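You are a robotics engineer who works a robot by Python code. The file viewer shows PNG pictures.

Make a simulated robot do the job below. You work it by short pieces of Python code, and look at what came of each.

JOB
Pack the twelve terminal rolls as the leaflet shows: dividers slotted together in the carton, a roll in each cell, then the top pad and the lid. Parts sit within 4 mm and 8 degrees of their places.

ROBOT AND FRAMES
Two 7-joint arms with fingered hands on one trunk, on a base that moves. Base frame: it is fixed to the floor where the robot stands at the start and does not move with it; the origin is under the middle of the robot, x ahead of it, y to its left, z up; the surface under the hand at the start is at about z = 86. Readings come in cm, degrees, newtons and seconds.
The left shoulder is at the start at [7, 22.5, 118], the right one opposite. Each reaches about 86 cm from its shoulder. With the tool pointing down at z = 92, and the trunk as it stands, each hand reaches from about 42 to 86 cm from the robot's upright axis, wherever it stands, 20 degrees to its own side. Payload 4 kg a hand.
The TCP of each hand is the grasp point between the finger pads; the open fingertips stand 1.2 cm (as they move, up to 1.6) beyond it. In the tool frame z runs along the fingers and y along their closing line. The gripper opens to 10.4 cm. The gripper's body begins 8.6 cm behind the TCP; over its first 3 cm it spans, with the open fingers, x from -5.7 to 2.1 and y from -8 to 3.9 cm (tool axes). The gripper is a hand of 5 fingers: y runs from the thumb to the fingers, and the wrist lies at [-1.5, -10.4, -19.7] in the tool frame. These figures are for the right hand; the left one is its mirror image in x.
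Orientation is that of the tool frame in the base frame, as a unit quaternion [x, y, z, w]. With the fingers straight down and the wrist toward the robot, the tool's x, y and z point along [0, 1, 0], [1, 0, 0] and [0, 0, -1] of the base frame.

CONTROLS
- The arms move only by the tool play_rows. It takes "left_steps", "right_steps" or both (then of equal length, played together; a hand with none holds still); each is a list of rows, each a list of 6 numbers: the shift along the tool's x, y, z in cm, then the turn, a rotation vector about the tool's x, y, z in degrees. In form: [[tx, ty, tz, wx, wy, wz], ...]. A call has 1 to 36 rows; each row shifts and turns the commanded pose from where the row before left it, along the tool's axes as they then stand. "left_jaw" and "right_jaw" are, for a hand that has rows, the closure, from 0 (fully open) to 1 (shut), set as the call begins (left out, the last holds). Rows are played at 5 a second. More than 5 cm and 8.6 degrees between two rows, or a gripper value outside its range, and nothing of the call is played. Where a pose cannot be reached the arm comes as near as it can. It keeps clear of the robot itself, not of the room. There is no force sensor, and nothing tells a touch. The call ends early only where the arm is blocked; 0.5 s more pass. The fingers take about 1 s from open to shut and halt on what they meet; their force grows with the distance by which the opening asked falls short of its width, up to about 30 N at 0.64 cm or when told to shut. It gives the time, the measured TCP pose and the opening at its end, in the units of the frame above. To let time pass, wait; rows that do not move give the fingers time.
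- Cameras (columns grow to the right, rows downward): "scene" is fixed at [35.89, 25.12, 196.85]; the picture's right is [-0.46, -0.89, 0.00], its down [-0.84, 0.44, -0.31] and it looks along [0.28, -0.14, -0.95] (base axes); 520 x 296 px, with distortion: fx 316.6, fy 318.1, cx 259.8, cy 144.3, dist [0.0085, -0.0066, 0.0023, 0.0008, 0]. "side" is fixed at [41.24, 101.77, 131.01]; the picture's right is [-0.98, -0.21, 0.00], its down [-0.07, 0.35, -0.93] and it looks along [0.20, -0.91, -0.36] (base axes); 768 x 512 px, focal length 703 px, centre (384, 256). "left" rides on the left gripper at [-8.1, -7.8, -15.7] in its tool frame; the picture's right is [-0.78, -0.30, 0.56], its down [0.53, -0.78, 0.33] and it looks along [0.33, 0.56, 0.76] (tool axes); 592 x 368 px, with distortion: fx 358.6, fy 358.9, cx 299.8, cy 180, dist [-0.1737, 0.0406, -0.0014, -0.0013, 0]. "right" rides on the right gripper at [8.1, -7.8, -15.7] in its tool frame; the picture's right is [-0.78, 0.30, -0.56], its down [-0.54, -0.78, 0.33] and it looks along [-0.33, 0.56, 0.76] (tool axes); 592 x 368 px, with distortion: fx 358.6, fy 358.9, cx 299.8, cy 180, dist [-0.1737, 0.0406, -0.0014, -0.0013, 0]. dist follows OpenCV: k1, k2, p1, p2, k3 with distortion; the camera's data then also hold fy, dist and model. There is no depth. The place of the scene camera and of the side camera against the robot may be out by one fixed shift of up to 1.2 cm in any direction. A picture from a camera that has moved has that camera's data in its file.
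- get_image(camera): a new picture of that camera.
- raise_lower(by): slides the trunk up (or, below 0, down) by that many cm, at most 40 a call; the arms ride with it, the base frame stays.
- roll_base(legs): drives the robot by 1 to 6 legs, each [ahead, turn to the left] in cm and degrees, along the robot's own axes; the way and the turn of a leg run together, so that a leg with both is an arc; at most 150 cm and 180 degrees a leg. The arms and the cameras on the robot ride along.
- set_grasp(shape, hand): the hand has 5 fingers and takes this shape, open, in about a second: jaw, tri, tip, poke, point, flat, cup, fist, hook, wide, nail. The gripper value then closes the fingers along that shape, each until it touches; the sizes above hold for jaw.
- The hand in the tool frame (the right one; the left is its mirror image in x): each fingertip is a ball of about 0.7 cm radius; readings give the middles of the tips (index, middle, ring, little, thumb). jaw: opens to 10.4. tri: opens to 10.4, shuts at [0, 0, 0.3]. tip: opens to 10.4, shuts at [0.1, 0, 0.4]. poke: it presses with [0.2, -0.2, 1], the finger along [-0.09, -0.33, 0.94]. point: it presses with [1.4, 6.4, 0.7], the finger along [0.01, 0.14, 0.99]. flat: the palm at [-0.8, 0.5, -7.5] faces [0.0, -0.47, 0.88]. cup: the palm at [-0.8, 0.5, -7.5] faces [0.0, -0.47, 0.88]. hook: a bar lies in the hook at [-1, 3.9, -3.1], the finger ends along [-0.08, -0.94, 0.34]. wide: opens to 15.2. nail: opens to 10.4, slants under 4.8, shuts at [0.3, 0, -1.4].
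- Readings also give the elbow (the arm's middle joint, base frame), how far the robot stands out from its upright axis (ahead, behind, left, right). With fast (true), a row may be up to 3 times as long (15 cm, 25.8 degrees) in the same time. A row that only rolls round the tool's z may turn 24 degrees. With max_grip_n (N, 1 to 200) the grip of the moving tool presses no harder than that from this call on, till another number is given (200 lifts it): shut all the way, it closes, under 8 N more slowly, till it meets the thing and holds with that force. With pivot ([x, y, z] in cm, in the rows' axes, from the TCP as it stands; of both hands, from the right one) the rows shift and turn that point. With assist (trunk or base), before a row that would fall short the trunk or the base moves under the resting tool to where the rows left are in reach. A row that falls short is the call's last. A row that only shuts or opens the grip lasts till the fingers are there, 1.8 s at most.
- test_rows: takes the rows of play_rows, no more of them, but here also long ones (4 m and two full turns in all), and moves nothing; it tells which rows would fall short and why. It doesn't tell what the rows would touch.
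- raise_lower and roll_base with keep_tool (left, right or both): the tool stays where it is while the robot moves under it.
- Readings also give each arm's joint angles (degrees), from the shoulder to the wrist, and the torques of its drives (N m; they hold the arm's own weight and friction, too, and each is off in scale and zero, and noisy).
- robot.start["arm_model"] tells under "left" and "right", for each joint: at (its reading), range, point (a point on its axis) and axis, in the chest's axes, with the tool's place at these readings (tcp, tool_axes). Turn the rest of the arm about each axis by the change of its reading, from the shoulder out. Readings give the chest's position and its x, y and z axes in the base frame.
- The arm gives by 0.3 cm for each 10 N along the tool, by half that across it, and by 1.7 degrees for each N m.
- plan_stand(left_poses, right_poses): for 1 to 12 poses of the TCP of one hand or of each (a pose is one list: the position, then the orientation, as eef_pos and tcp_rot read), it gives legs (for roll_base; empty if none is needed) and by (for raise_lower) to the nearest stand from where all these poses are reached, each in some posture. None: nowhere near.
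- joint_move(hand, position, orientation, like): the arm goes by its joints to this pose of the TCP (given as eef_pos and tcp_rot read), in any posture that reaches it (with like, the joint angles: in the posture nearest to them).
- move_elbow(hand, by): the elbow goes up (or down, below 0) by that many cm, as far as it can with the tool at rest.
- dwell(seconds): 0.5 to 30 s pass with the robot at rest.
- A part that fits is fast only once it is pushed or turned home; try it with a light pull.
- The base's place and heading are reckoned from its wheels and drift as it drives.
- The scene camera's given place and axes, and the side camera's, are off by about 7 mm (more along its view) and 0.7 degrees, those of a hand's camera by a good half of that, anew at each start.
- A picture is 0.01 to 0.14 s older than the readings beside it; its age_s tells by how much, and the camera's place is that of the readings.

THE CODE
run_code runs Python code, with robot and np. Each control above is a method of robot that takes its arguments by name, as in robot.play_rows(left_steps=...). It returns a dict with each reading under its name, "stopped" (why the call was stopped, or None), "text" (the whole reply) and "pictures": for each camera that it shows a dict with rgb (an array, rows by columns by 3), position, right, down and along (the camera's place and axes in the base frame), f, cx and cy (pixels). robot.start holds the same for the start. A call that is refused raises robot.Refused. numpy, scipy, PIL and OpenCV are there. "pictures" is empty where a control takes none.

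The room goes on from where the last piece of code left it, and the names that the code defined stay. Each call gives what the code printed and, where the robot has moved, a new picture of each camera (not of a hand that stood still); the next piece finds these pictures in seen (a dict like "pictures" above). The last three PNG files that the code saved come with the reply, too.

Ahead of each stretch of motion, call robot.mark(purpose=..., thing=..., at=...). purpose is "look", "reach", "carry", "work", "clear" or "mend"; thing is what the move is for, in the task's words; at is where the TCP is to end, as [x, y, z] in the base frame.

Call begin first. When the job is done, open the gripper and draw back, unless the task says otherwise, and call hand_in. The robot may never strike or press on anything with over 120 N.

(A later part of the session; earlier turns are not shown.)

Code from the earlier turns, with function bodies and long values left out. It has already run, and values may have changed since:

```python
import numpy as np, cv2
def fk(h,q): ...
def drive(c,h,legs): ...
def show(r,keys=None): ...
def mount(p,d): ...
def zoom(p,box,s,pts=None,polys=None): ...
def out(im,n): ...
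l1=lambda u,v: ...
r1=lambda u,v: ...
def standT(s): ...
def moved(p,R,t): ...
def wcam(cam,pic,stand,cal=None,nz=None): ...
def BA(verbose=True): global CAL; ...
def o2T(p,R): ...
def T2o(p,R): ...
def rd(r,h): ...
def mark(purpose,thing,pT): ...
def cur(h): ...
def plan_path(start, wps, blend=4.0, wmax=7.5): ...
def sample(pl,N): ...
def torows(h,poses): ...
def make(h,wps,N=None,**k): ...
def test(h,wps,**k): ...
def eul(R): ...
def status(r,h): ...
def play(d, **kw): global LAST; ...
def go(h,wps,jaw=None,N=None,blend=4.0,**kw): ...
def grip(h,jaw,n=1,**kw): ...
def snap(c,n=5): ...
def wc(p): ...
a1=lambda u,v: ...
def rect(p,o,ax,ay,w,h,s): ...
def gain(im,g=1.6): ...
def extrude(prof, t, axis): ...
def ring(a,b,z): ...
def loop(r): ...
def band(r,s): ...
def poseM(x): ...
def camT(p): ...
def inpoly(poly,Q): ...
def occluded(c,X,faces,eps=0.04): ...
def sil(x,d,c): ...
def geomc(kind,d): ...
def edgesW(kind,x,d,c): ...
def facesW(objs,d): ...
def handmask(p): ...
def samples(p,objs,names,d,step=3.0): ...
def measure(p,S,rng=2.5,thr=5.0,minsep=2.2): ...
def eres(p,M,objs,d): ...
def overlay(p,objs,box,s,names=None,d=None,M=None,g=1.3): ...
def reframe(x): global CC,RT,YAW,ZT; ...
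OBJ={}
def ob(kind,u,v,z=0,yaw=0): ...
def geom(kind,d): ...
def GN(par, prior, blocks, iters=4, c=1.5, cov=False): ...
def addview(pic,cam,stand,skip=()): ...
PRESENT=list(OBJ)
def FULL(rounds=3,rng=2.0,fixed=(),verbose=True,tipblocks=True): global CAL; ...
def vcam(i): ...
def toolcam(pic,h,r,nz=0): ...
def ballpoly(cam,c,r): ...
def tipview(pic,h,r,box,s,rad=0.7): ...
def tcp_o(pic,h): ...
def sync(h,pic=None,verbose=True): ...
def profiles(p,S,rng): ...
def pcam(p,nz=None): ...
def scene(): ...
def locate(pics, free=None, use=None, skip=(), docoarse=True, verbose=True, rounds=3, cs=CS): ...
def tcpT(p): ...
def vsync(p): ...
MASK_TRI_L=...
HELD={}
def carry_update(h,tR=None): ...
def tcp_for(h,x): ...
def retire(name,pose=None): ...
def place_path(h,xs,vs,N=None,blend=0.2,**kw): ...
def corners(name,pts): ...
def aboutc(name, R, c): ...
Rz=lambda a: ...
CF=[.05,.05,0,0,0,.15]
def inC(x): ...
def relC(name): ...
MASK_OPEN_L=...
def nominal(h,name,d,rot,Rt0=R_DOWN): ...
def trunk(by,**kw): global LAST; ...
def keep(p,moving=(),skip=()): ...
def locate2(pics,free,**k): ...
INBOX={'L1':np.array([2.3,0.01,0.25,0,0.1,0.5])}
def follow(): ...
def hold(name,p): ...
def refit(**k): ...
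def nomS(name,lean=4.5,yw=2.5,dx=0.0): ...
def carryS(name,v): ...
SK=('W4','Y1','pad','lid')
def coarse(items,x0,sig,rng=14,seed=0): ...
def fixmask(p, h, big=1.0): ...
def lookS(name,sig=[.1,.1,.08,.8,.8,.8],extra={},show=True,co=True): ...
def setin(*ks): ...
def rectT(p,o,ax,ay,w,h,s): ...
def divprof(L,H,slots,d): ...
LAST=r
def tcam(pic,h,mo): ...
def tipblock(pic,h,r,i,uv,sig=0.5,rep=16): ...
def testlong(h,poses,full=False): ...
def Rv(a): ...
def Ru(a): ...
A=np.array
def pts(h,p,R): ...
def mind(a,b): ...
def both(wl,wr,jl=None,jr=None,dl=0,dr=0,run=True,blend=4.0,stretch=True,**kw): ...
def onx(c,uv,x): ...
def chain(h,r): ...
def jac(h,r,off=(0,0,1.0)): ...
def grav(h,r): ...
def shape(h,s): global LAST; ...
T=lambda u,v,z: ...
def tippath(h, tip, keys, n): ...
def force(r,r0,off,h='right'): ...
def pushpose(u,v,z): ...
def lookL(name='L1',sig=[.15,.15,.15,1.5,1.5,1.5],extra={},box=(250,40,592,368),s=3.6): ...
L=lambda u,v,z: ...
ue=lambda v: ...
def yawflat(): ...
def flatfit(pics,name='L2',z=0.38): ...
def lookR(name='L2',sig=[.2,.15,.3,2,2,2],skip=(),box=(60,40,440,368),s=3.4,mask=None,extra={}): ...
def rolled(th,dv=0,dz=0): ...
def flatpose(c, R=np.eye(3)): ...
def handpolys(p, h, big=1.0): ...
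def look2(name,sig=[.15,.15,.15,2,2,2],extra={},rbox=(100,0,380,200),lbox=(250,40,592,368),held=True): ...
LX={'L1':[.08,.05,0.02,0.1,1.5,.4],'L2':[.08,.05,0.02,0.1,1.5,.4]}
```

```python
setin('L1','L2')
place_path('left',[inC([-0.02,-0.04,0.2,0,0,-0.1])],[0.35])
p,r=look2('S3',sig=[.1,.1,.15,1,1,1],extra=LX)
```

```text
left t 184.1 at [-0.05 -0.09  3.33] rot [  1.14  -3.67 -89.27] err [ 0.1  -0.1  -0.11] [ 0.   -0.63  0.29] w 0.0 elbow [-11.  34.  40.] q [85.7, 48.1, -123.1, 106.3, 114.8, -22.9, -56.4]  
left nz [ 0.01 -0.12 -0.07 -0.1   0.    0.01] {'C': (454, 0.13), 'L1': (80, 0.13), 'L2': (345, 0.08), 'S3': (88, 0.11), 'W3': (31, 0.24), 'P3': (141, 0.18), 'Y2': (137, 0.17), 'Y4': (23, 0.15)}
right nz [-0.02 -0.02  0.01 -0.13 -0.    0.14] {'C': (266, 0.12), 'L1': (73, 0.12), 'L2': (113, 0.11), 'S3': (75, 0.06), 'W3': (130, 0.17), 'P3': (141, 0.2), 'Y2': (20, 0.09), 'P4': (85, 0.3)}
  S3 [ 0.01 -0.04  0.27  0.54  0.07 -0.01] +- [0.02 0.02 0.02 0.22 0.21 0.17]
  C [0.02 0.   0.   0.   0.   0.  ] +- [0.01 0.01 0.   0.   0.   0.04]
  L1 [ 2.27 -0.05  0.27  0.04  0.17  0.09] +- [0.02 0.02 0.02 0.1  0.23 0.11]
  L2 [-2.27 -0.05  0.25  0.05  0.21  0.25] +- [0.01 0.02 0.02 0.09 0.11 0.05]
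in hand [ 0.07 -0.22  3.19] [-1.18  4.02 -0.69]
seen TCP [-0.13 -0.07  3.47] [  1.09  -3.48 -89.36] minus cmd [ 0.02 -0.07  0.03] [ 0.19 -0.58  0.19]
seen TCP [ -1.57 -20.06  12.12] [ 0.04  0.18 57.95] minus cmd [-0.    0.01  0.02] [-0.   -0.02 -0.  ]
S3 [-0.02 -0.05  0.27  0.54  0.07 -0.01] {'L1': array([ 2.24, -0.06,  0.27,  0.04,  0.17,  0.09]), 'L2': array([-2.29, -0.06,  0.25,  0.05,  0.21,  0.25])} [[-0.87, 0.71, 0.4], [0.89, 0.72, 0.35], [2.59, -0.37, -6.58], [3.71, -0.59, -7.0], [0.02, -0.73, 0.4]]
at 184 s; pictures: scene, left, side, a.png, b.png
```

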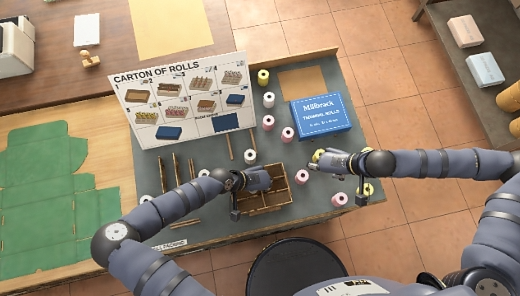

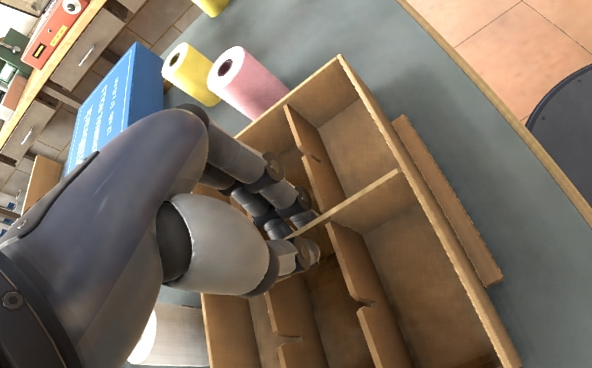

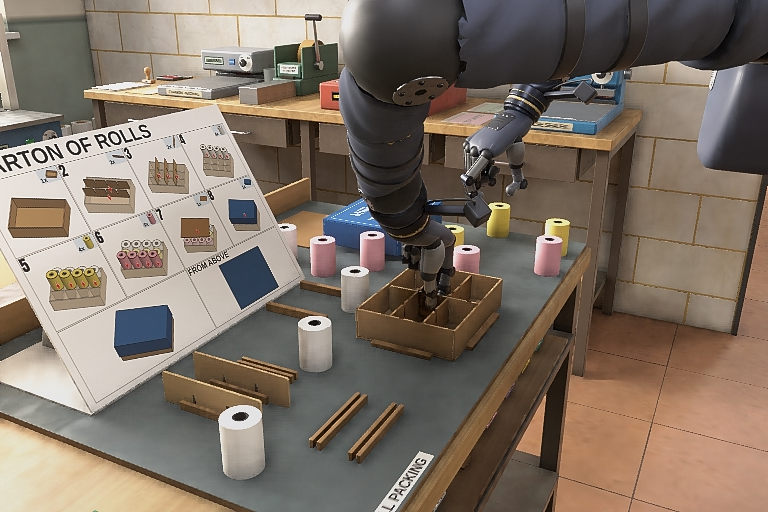

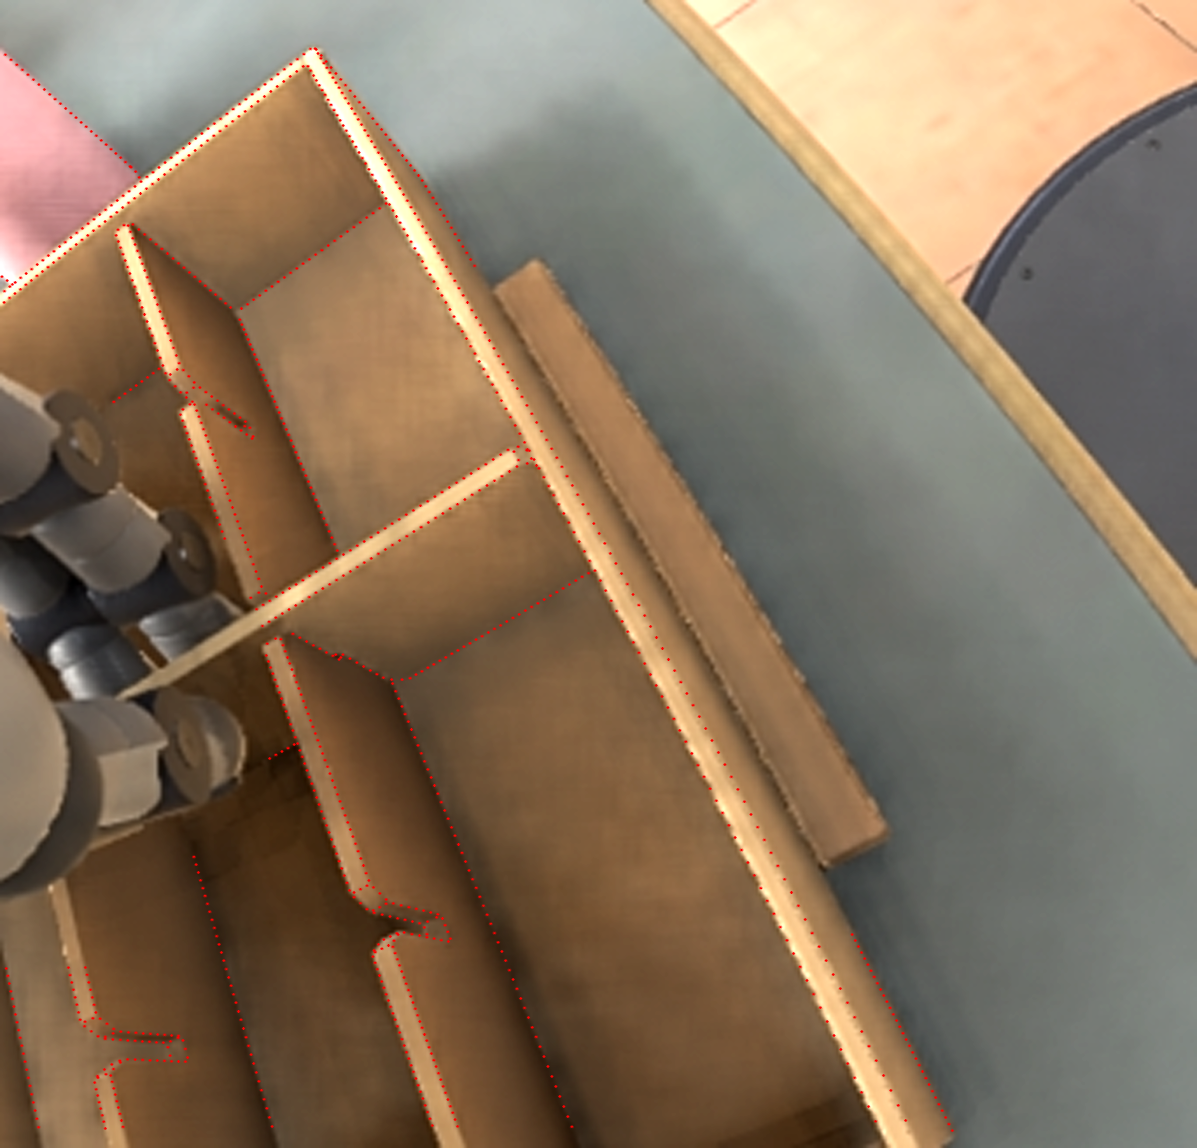

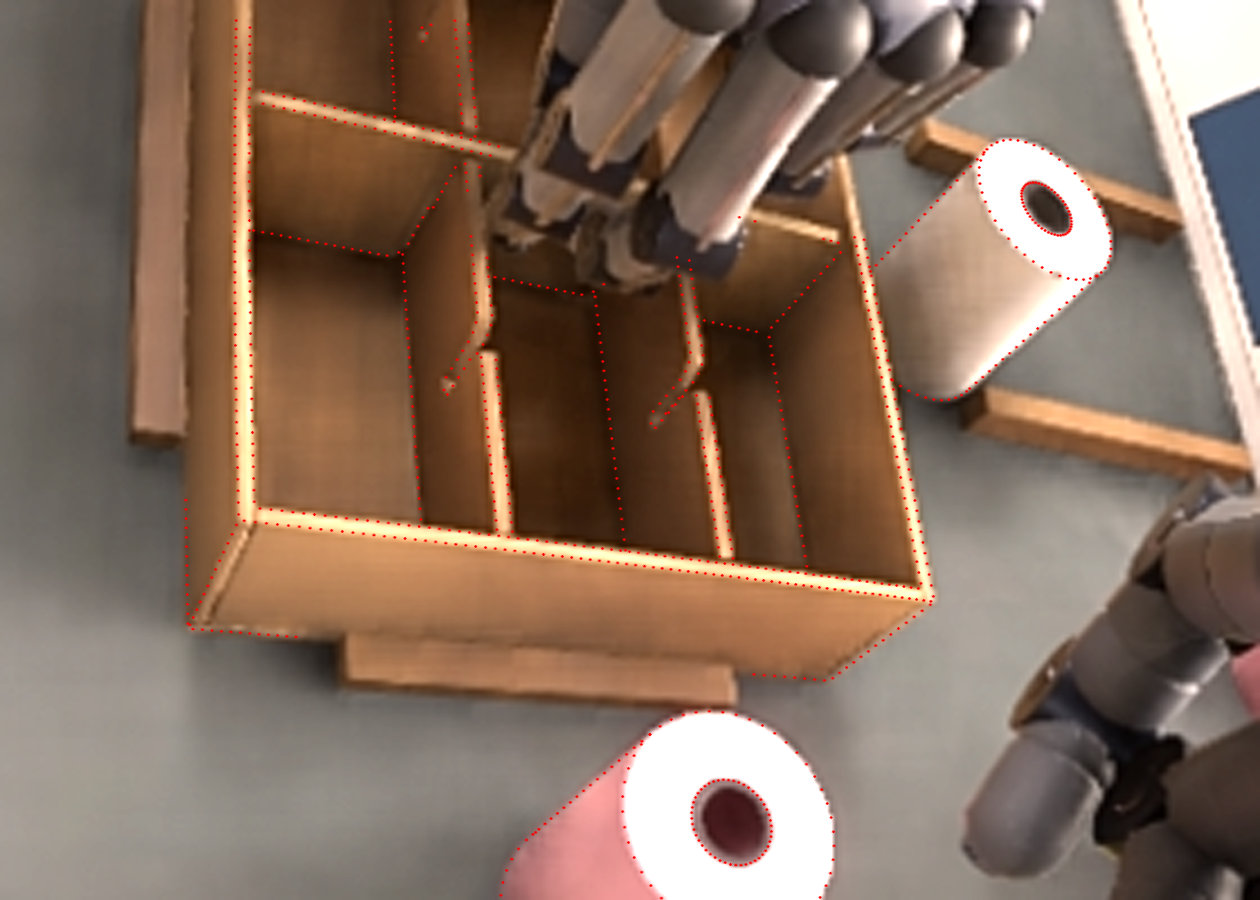

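```python
OBJ['S3']=('S',inC([-0.02,-0.05,0.24,0.3,0,0])); setin('L1','L2','S3')
for k in('L1','L2'): INBOX[k][2]=0.24
follow(); retire('S2'); retire('S1')
def release_to(name):
    p0,R0=cur('left'); mark('clear','short divider',p0+[0,0,3])
    grip('left',0.8,max_grip_n=3)
    nomS(name,lean=4.5,yw=-0.5); pg,Rg=tcp_for('left',OBJ[name][1]); mark('reach','short divider',pg)
    go('left',[(p0+[0,0,2.2],None,1.1,0.8),(p0+[0,0,6.0],None,3,2.0),(pg+[0,0,6.2],Rg,4,2.0),(pg+[0,0,2.3],None,1.5)])
    p=snap('left',6); p['mask']=MASK_OPEN_L; locate2([p],free={name:[.05,.05,0,.3,0,.3],'C':CF},skip=SK); vsync(p); follow()
    out(overlay(pcam(p),scene(),(250,40,592,368),3.2),'a.png'); return p
p=release_to('S2')
```

```text
left t 185.6 at [ 0.08 -0.14  3.36] rot [  1.02  -3.57 -89.37] err [ 0.21 -0.07 -0.11] [-0.09  0.07 -0.02] w 2.14 elbow [-11.  34.  40.] q [85.6, 48.1, -123.1, 106.2, 114.8, -22.9, -56.5]  
left t 189.1 at [12.26 27.03  5.25] rot [ -0.38  -4.43 -89.21] err [ 0.21  0.06 -0.27] [-0.02  0.36  0.23] w 2.14 elbow [-14.  36.  37.] q [75.8, 54.5, -104.5, 52.3, 144.0, -71.7, -107.6]  
left nz [-0.04  0.01 -0.11 -0.03  0.04  0.07] {'C': (44, 0.26), 'S1': (201, 0.11), 'S2': (123, 0.07), 'S3': (5, 0.12), 'W1': (41, 0.05), 'W2': (162, 0.11), 'W3': (125, 0.14), 'P1': (145, 0.22), 'P2': (19, 0.12)}
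  S2 [12.06 27.15  0.    0.07  0.   -0.05] +- [0.02 0.02 0.   0.2  0.   0.12]
  C [ 0.01 -0.06  0.    0.    0.   -0.07] +- [0.02 0.04 0.   0.   0.   0.13]
seen TCP [12.14 27.11  5.22] [ -0.37  -4.42 -89.27] minus cmd [ 0.09  0.14 -0.31] [-0.01  0.35  0.18]
at 189 s; pictures: scene, left, side, a.png
```

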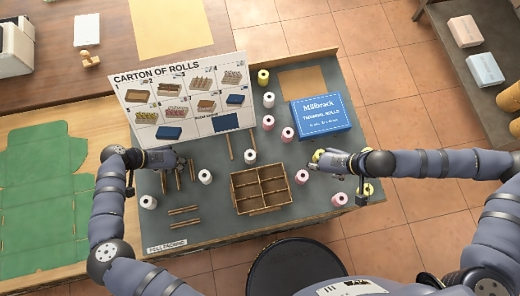

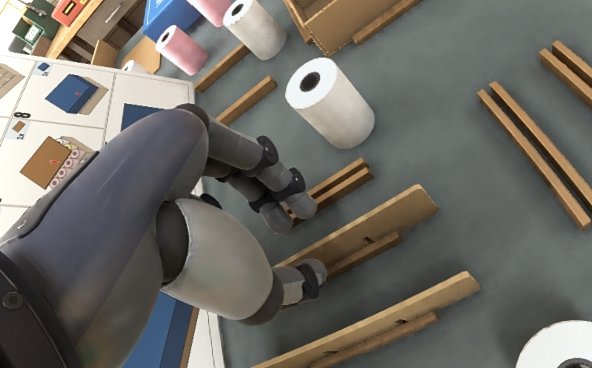

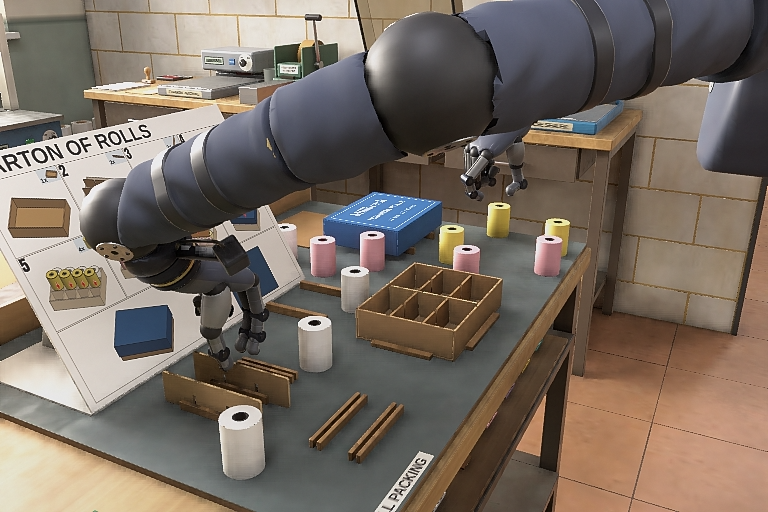

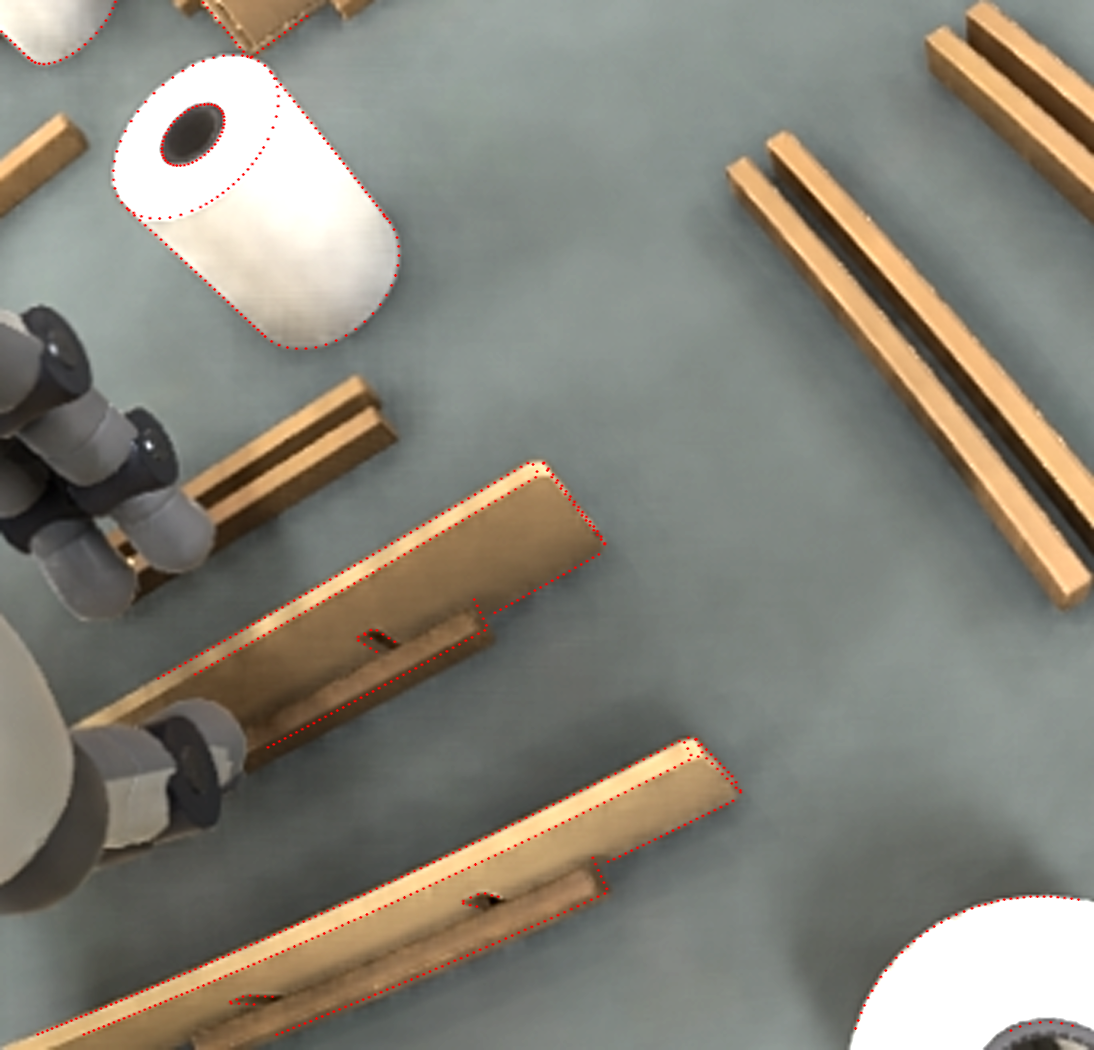

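```python
def pickS(name,v):
    HELD['left']=(name,np.array([0,-0.24,3.2]),HELD['left'][2])
    pg,Rg=tcp_for('left',OBJ[name][1]); mark('reach','short divider',pg)
    go('left',[(pg,Rg,1.0)]); grip('left',1.0,max_grip_n=6)
    p=snap('left',6); p['mask']=MASK_TRI_L; locate2([p],free={name:[.1,.1,.05,.8,.8,.8]},skip=SK,verbose=False); hold(name,p); vsync(p)
    return p
def carryS(name,v,z=4.9):
    p0,R0=cur('left'); pt,Rt=tcp_for('left',inC([-0.02,v,z,0,0,0])); mark('carry','short divider',pt-[0,0,z-0.25])
    go('left',[(p0+[0,0,1.6],None,1.0,0.8),(p0+[0,0,8.0],None,3,1.5),(pt+[0,0,3.2],Rt,4,2.0),(pt,None,1.0)])
    carry_update('left'); PRESENT.remove('b'+name)
OBJ['C']=('C',A([0.02,0,0,0,0,0.])); follow()
p=pickS('S2',-4.62)
print(OBJ['S2'][1],LAST['left_fingertips'])
```

```text
left t 190.1 at [12.14 27.06  3.35] rot [  0.11  -4.61 -89.59] err [ 0.09 -0.1   0.14] [-0.18 -0.13 -0.03] w 2.14 elbow [-14.  35.  35.] q [70.4, 52.8, -98.9, 49.0, 141.7, -72.0, -109.6]  
left t 191.4 at [12.13 27.07  3.4 ] rot [  0.11  -4.61 -89.59] err [ 0.07 -0.09  0.19] [-0.18 -0.13 -0.03] w 0.0 elbow [-14.  36.  36.] q [70.5, 52.9, -98.9, 49.2, 141.6, -71.9, -109.6]  
Traceback (most recent call last):
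  File "code139", line 12, in <module>
    p=pickS('S2',-4.62)
  File "code139", line 5, in pickS
    p=snap('left',6); p['mask']=MASK_TRI_L; locate2([p],free={name:[.1,.1,.05,.8,.8,.8]},skip=SK,verbose=False); hold(name,p); vsync(p)
                                            ~~~~~~~^^^^^^^^^^^^^^^^^^^^^^^^^^^^^^^^^^^^^^^^^^^^^^^^^^^^^^^^^^^^
  File "code39", line 5, in locate2
    locate(pics,free=free,verbose=False,**k); locate(pics,free=free,docoarse=False,**k)
    ~~~~~~^^^^^^^^^^^^^^^^^^^^^^^^^^^^^^^^^^
TypeError: locate() got multiple values for keyword argument 'verbose'
at 191 s; pictures: scene, left, side
```

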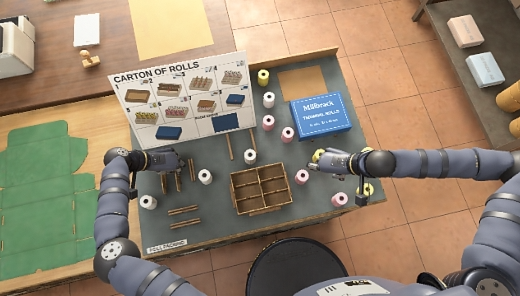

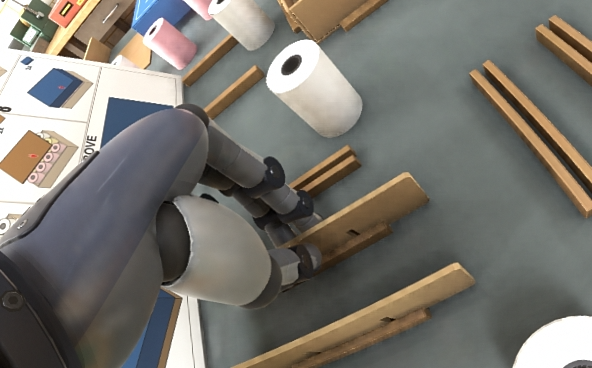

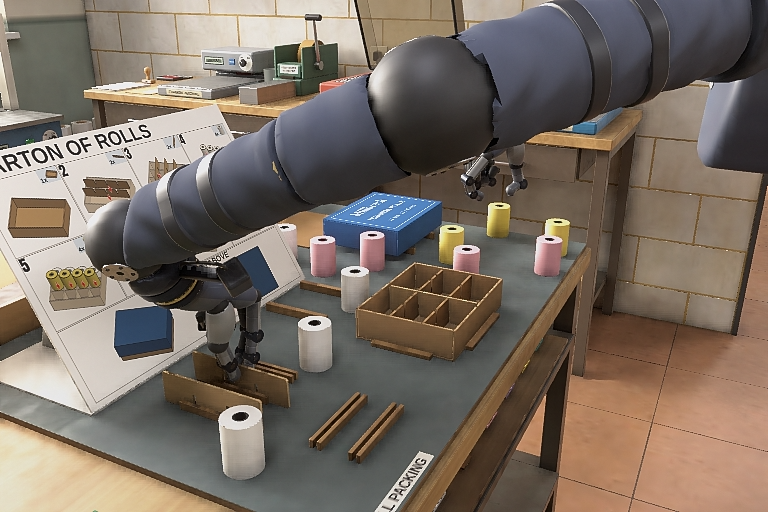

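```python
def pickS(name,v):
    HELD['left']=(name,np.array([0,-0.24,3.2]),HELD['left'][2])
    pg,Rg=tcp_for('left',OBJ[name][1]); mark('reach','short divider',pg)
    go('left',[(pg,Rg,1.0)]); grip('left',1.0,max_grip_n=6)
    return lookL(name,sig=[.1,.1,.05,.8,.8,.8])
p=lookL('S2',sig=[.1,.1,.05,.8,.8,.8])
```

```text
left nz [-0.    0.05 -0.07  0.05  0.02  0.05] {'C': (26, 0.29), 'S1': (213, 0.13), 'S2': (95, 0.09), 'W1': (35, 0.12), 'W2': (167, 0.12), 'W3': (71, 0.12), 'P1': (145, 0.21), 'P2': (17, 0.11)}
  S2 [12.1  27.1  -0.01 -2.66 -0.58 -0.48] +- [0.03 0.03 0.04 0.27 0.48 0.32]
  C [ 0.04 -0.06  0.    0.    0.   -0.08] +- [0.03 0.04 0.   0.   0.   0.14]
in hand [-0.   -0.33  3.28] [ 0.44  1.85 -0.84]
seen TCP [12.1  27.03  3.29] [  0.1   -4.51 -89.66] minus cmd [ 0.04 -0.13  0.08] [-0.08 -0.12 -0.1 ]
S2 [12.02 27.17 -0.01 -2.66 -0.58 -0.39] {} [[-0.86, 0.49, 0.37], [0.83, 0.55, 0.33], [2.51, -0.71, -5.61], [3.59, -0.78, -6.33], [0.02, -0.84, 0.28]]
at 191 s; pictures: a.png
```

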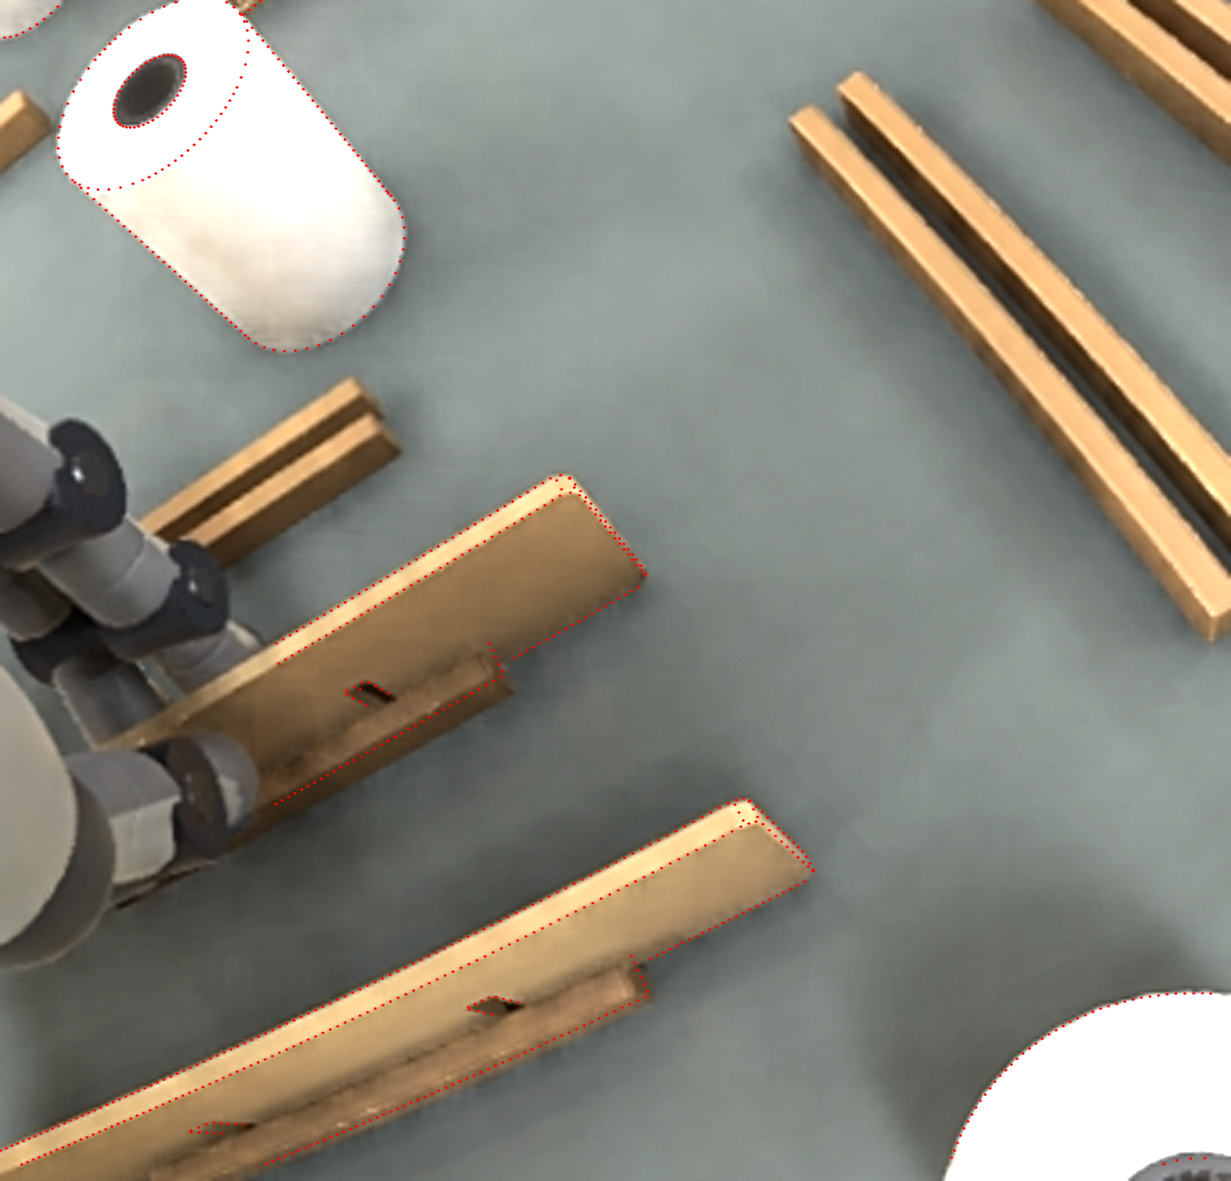

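```python
OBJ['C']=('C',A([0.02,0,0,0,0,0.])); follow()
nomS('S2',lean=3.8,yw=-0.8); HELD['left']=('S2',A([0,-0.42,3.28]),HELD['left'][2])
carryS('S2',-4.62)
p,r=look2('S2',sig=[.2,.2,.15,3,2,3],rbox=(100,0,380,200))
```

```text
left t 195.3 at [ 0.08 -4.67  8.32] rot [  0.04  -4.04 -89.57] err [0.08 0.15 0.12] [-0.24 -0.07 -0.37] w 0.0 elbow [-10.  33.  40.] q [84.4, 45.9, -112.5, 109.7, 103.4, -30.0, -39.1]  
left nz [ 0.02  0.02 -0.09  0.17  0.06 -0.05] {'C': (320, 0.12), 'L1': (114, 0.32), 'L2': (185, 0.23), 'S2': (132, 0.15), 'S3': (204, 0.12), 'P1': (38, 0.27), 'P3': (106, 0.2), 'Y2': (74, 0.12), 'P4': (61, 0.16), 'Y3': (12, 0.26), 'Y4': (138, 0.19)}
right nz [-0.03  0.01  0.   -0.06  0.02  0.14] {'C': (263, 0.11), 'L1': (82, 0.23), 'L2': (92, 0.19), 'S2': (120, 0.16), 'S3': (9, 0.4), 'W3': (20, 0.12), 'P3': (141, 0.18), 'Y2': (20, 0.08), 'P4': (85, 0.28)}
  S2 [-0.13 -4.42  4.91  0.66 -0.27 -3.36] +- [0.01 0.01 0.01 0.14 0.16 0.11]
  C [0.02 0.02 0.   0.   0.   0.01] +- [0.   0.01 0.   0.   0.   0.04]
in hand [ 0.01 -0.49  3.25] [ 0.2   4.78 -3.79]
seen TCP [-0.14 -4.67  8.19] [ -0.07  -4.12 -89.57] minus cmd [-0.15  0.15 -0.01] [-0.32  0.04 -0.38]
seen TCP [ -1.56 -20.05  12.1 ] [ 0.05  0.14 57.98] minus cmd [ 0.01  0.   -0.01] [ 0.04 -0.01  0.03]
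S2 [-0.16 -4.43  4.91  0.66 -0.27 -3.37] {} [[-0.94, 0.39, 0.42], [0.83, 0.55, 0.33], [2.56, -0.48, -6.47], [3.65, -0.43, -6.98], [0.02, -0.84, 0.28]]
at 195 s; pictures: scene, left, side, a.png, b.png
```

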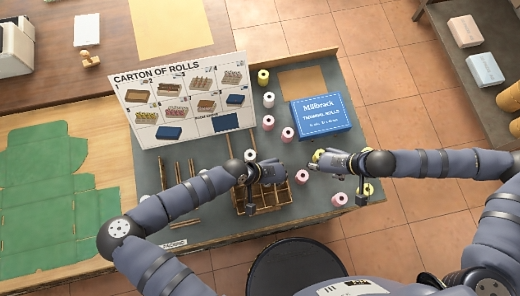

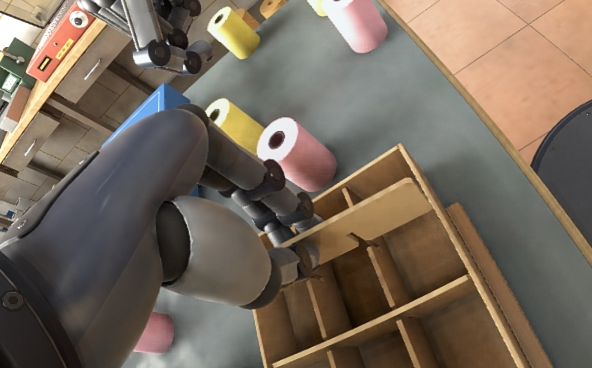

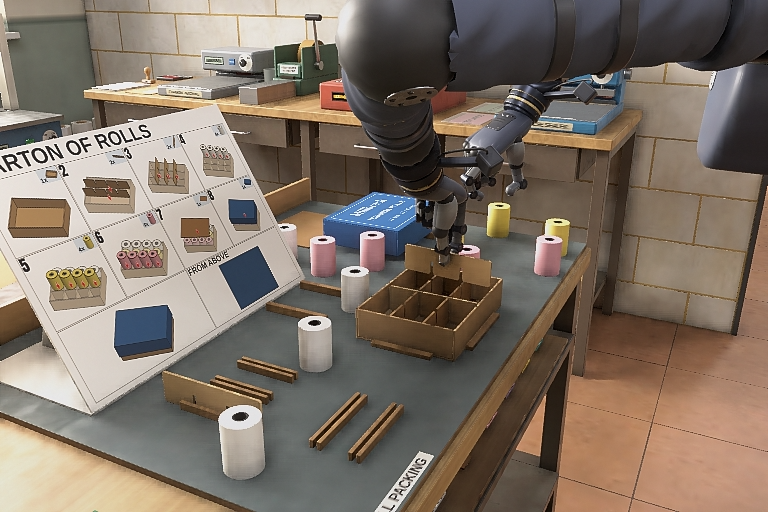

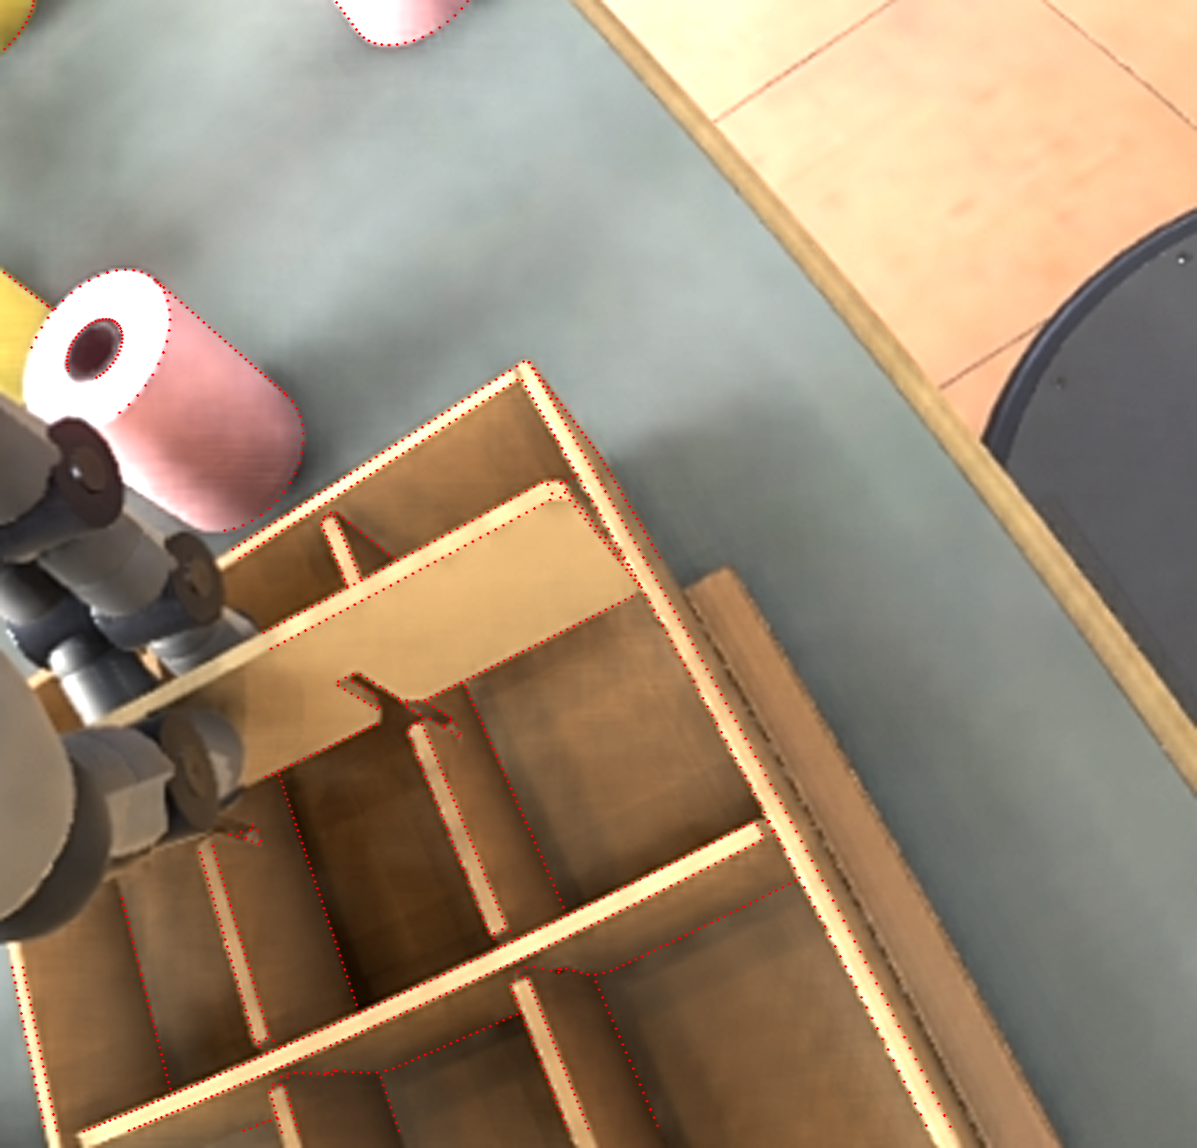

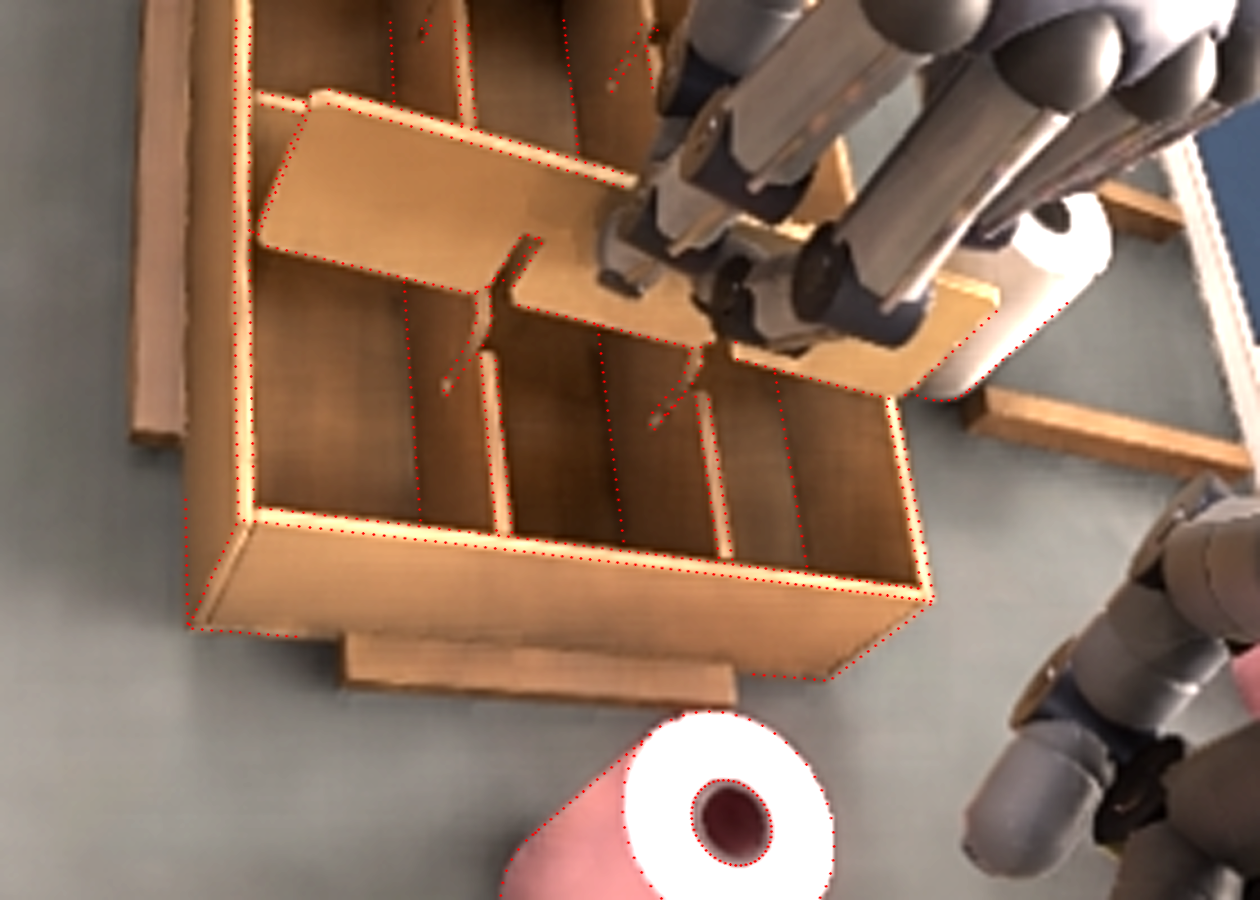

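```python
LX={'L1':[.08,.05,0.02,0.1,1.0,.4],'L2':[.08,.05,0.02,0.1,1.0,.4],'S3':[.05,.05,.02,1,.1,.3]}
locate2([p,r],free={'S2':[.05]*3+[.5]*3,'C':CF,**LX},skip=SK); setin('L1','L2','S3'); print(INBOX)
place_path('left',[inC([0.0,-4.58,4.45,0,0,0.1])],[0.3],N=3)
p,r=look2('S2',sig=[.1,.1,.1,1,1,1])
```

```text
left nz [ 0.07 -0.02 -0.1   0.11 -0.01 -0.05] {'C': (320, 0.1), 'L1': (115, 0.09), 'L2': (182, 0.08), 'S2': (131, 0.15), 'S3': (207, 0.11), 'P1': (38, 0.23), 'P3': (105, 0.14), 'Y2': (74, 0.12), 'P4': (61, 0.16), 'Y3': (12, 0.35), 'Y4': (139, 0.17)}
right nz [-0.04 -0.   -0.02 -0.07  0.04  0.06] {'C': (263, 0.11), 'L1': (81, 0.11), 'L2': (88, 0.08), 'S2': (121, 0.16), 'S3': (9, 0.16), 'W3': (21, 0.24), 'P3': (140, 0.17), 'Y2': (20, 0.1), 'P4': (85, 0.27)}
  S2 [-0.16 -4.42  4.91  0.65 -0.3  -3.33] +- [0.01 0.01 0.01 0.14 0.15 0.11]
  C [-0.01  0.02  0.    0.    0.    0.09] +- [0.01 0.01 0.   0.   0.   0.04]
  L1 [ 2.25 -0.05  0.24  0.02  0.18  0.2 ] +- [0.02 0.02 0.02 0.1  0.18 0.11]
  L2 [-2.32 -0.04  0.24  0.05  0.33  0.38] +- [0.01 0.02 0.02 0.1  0.16 0.07]
  S3 [-0.03 -0.08  0.26 -0.22  0.03  0.02] +- [0.02 0.02 0.02 0.2  0.09 0.06]
{'L1': array([ 2.26, -0.07,  0.24,  0.02,  0.18,  0.11]), 'L2': array([-2.31, -0.05,  0.24,  0.05,  0.33,  0.3 ]), 'S3': array([-0.02, -0.1 ,  0.26, -0.22,  0.03, -0.07])}
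left t 196.1 at [ 0.16 -4.92  7.83] rot [ -0.26  -4.63 -85.87] err [ 0.15 -0.14  0.1 ] [ 0.15 -0.09  0.14] w 0.0 elbow [-10.  33.  40.] q [85.9, 45.6, -115.3, 110.5, 100.4, -26.3, -33.2]  
left nz [ 0.01 -0.2   0.02 -0.01 -0.03 -0.01] {'C': (324, 0.09), 'L1': (109, 0.09), 'L2': (182, 0.1), 'S2': (130, 0.14), 'S3': (207, 0.11), 'P1': (32, 0.18), 'P3': (136, 0.15), 'Y2': (104, 0.11), 'P4': (51, 0.1), 'Y3': (8, 0.13), 'Y4': (101, 0.21)}
right nz [-0.04  0.   -0.02 -0.08  0.04  0.06] {'C': (265, 0.12), 'L1': (75, 0.11), 'L2': (89, 0.08), 'S2': (116, 0.15), 'S3': (64, 0.06), 'W3': (21, 0.22), 'P3': (140, 0.16), 'Y2': (20, 0.12), 'P4': (86, 0.3)}
  S2 [-0.02 -4.62  4.58  0.16 -0.16  0.21] +- [0.01 0.01 0.01 0.14 0.16 0.1 ]
  C [-0.01  0.02  0.    0.    0.    0.08] +- [0.   0.01 0.   0.   0.   0.04]
in hand [ 0.01 -0.48  3.25] [ 0.21  4.81 -3.83]
seen TCP [-0.01 -4.84  7.86] [ -0.2   -4.65 -85.96] minus cmd [-0.03 -0.07  0.13] [ 0.14 -0.15  0.06]
seen TCP [ -1.59 -20.06  12.13] [-0.02  0.16 58.03] minus cmd [-0.02 -0.    0.02] [-0.05 -0.04  0.05]
S2 [-0.02 -4.64  4.58  0.16 -0.16  0.13] {} [[-0.94, 0.39, 0.42], [0.83, 0.55, 0.33], [2.56, -0.48, -6.47], [3.65, -0.43, -6.98], [0.02, -0.84, 0.28]]
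at 196 s; pictures: scene, left, side, a.png, b.png
```

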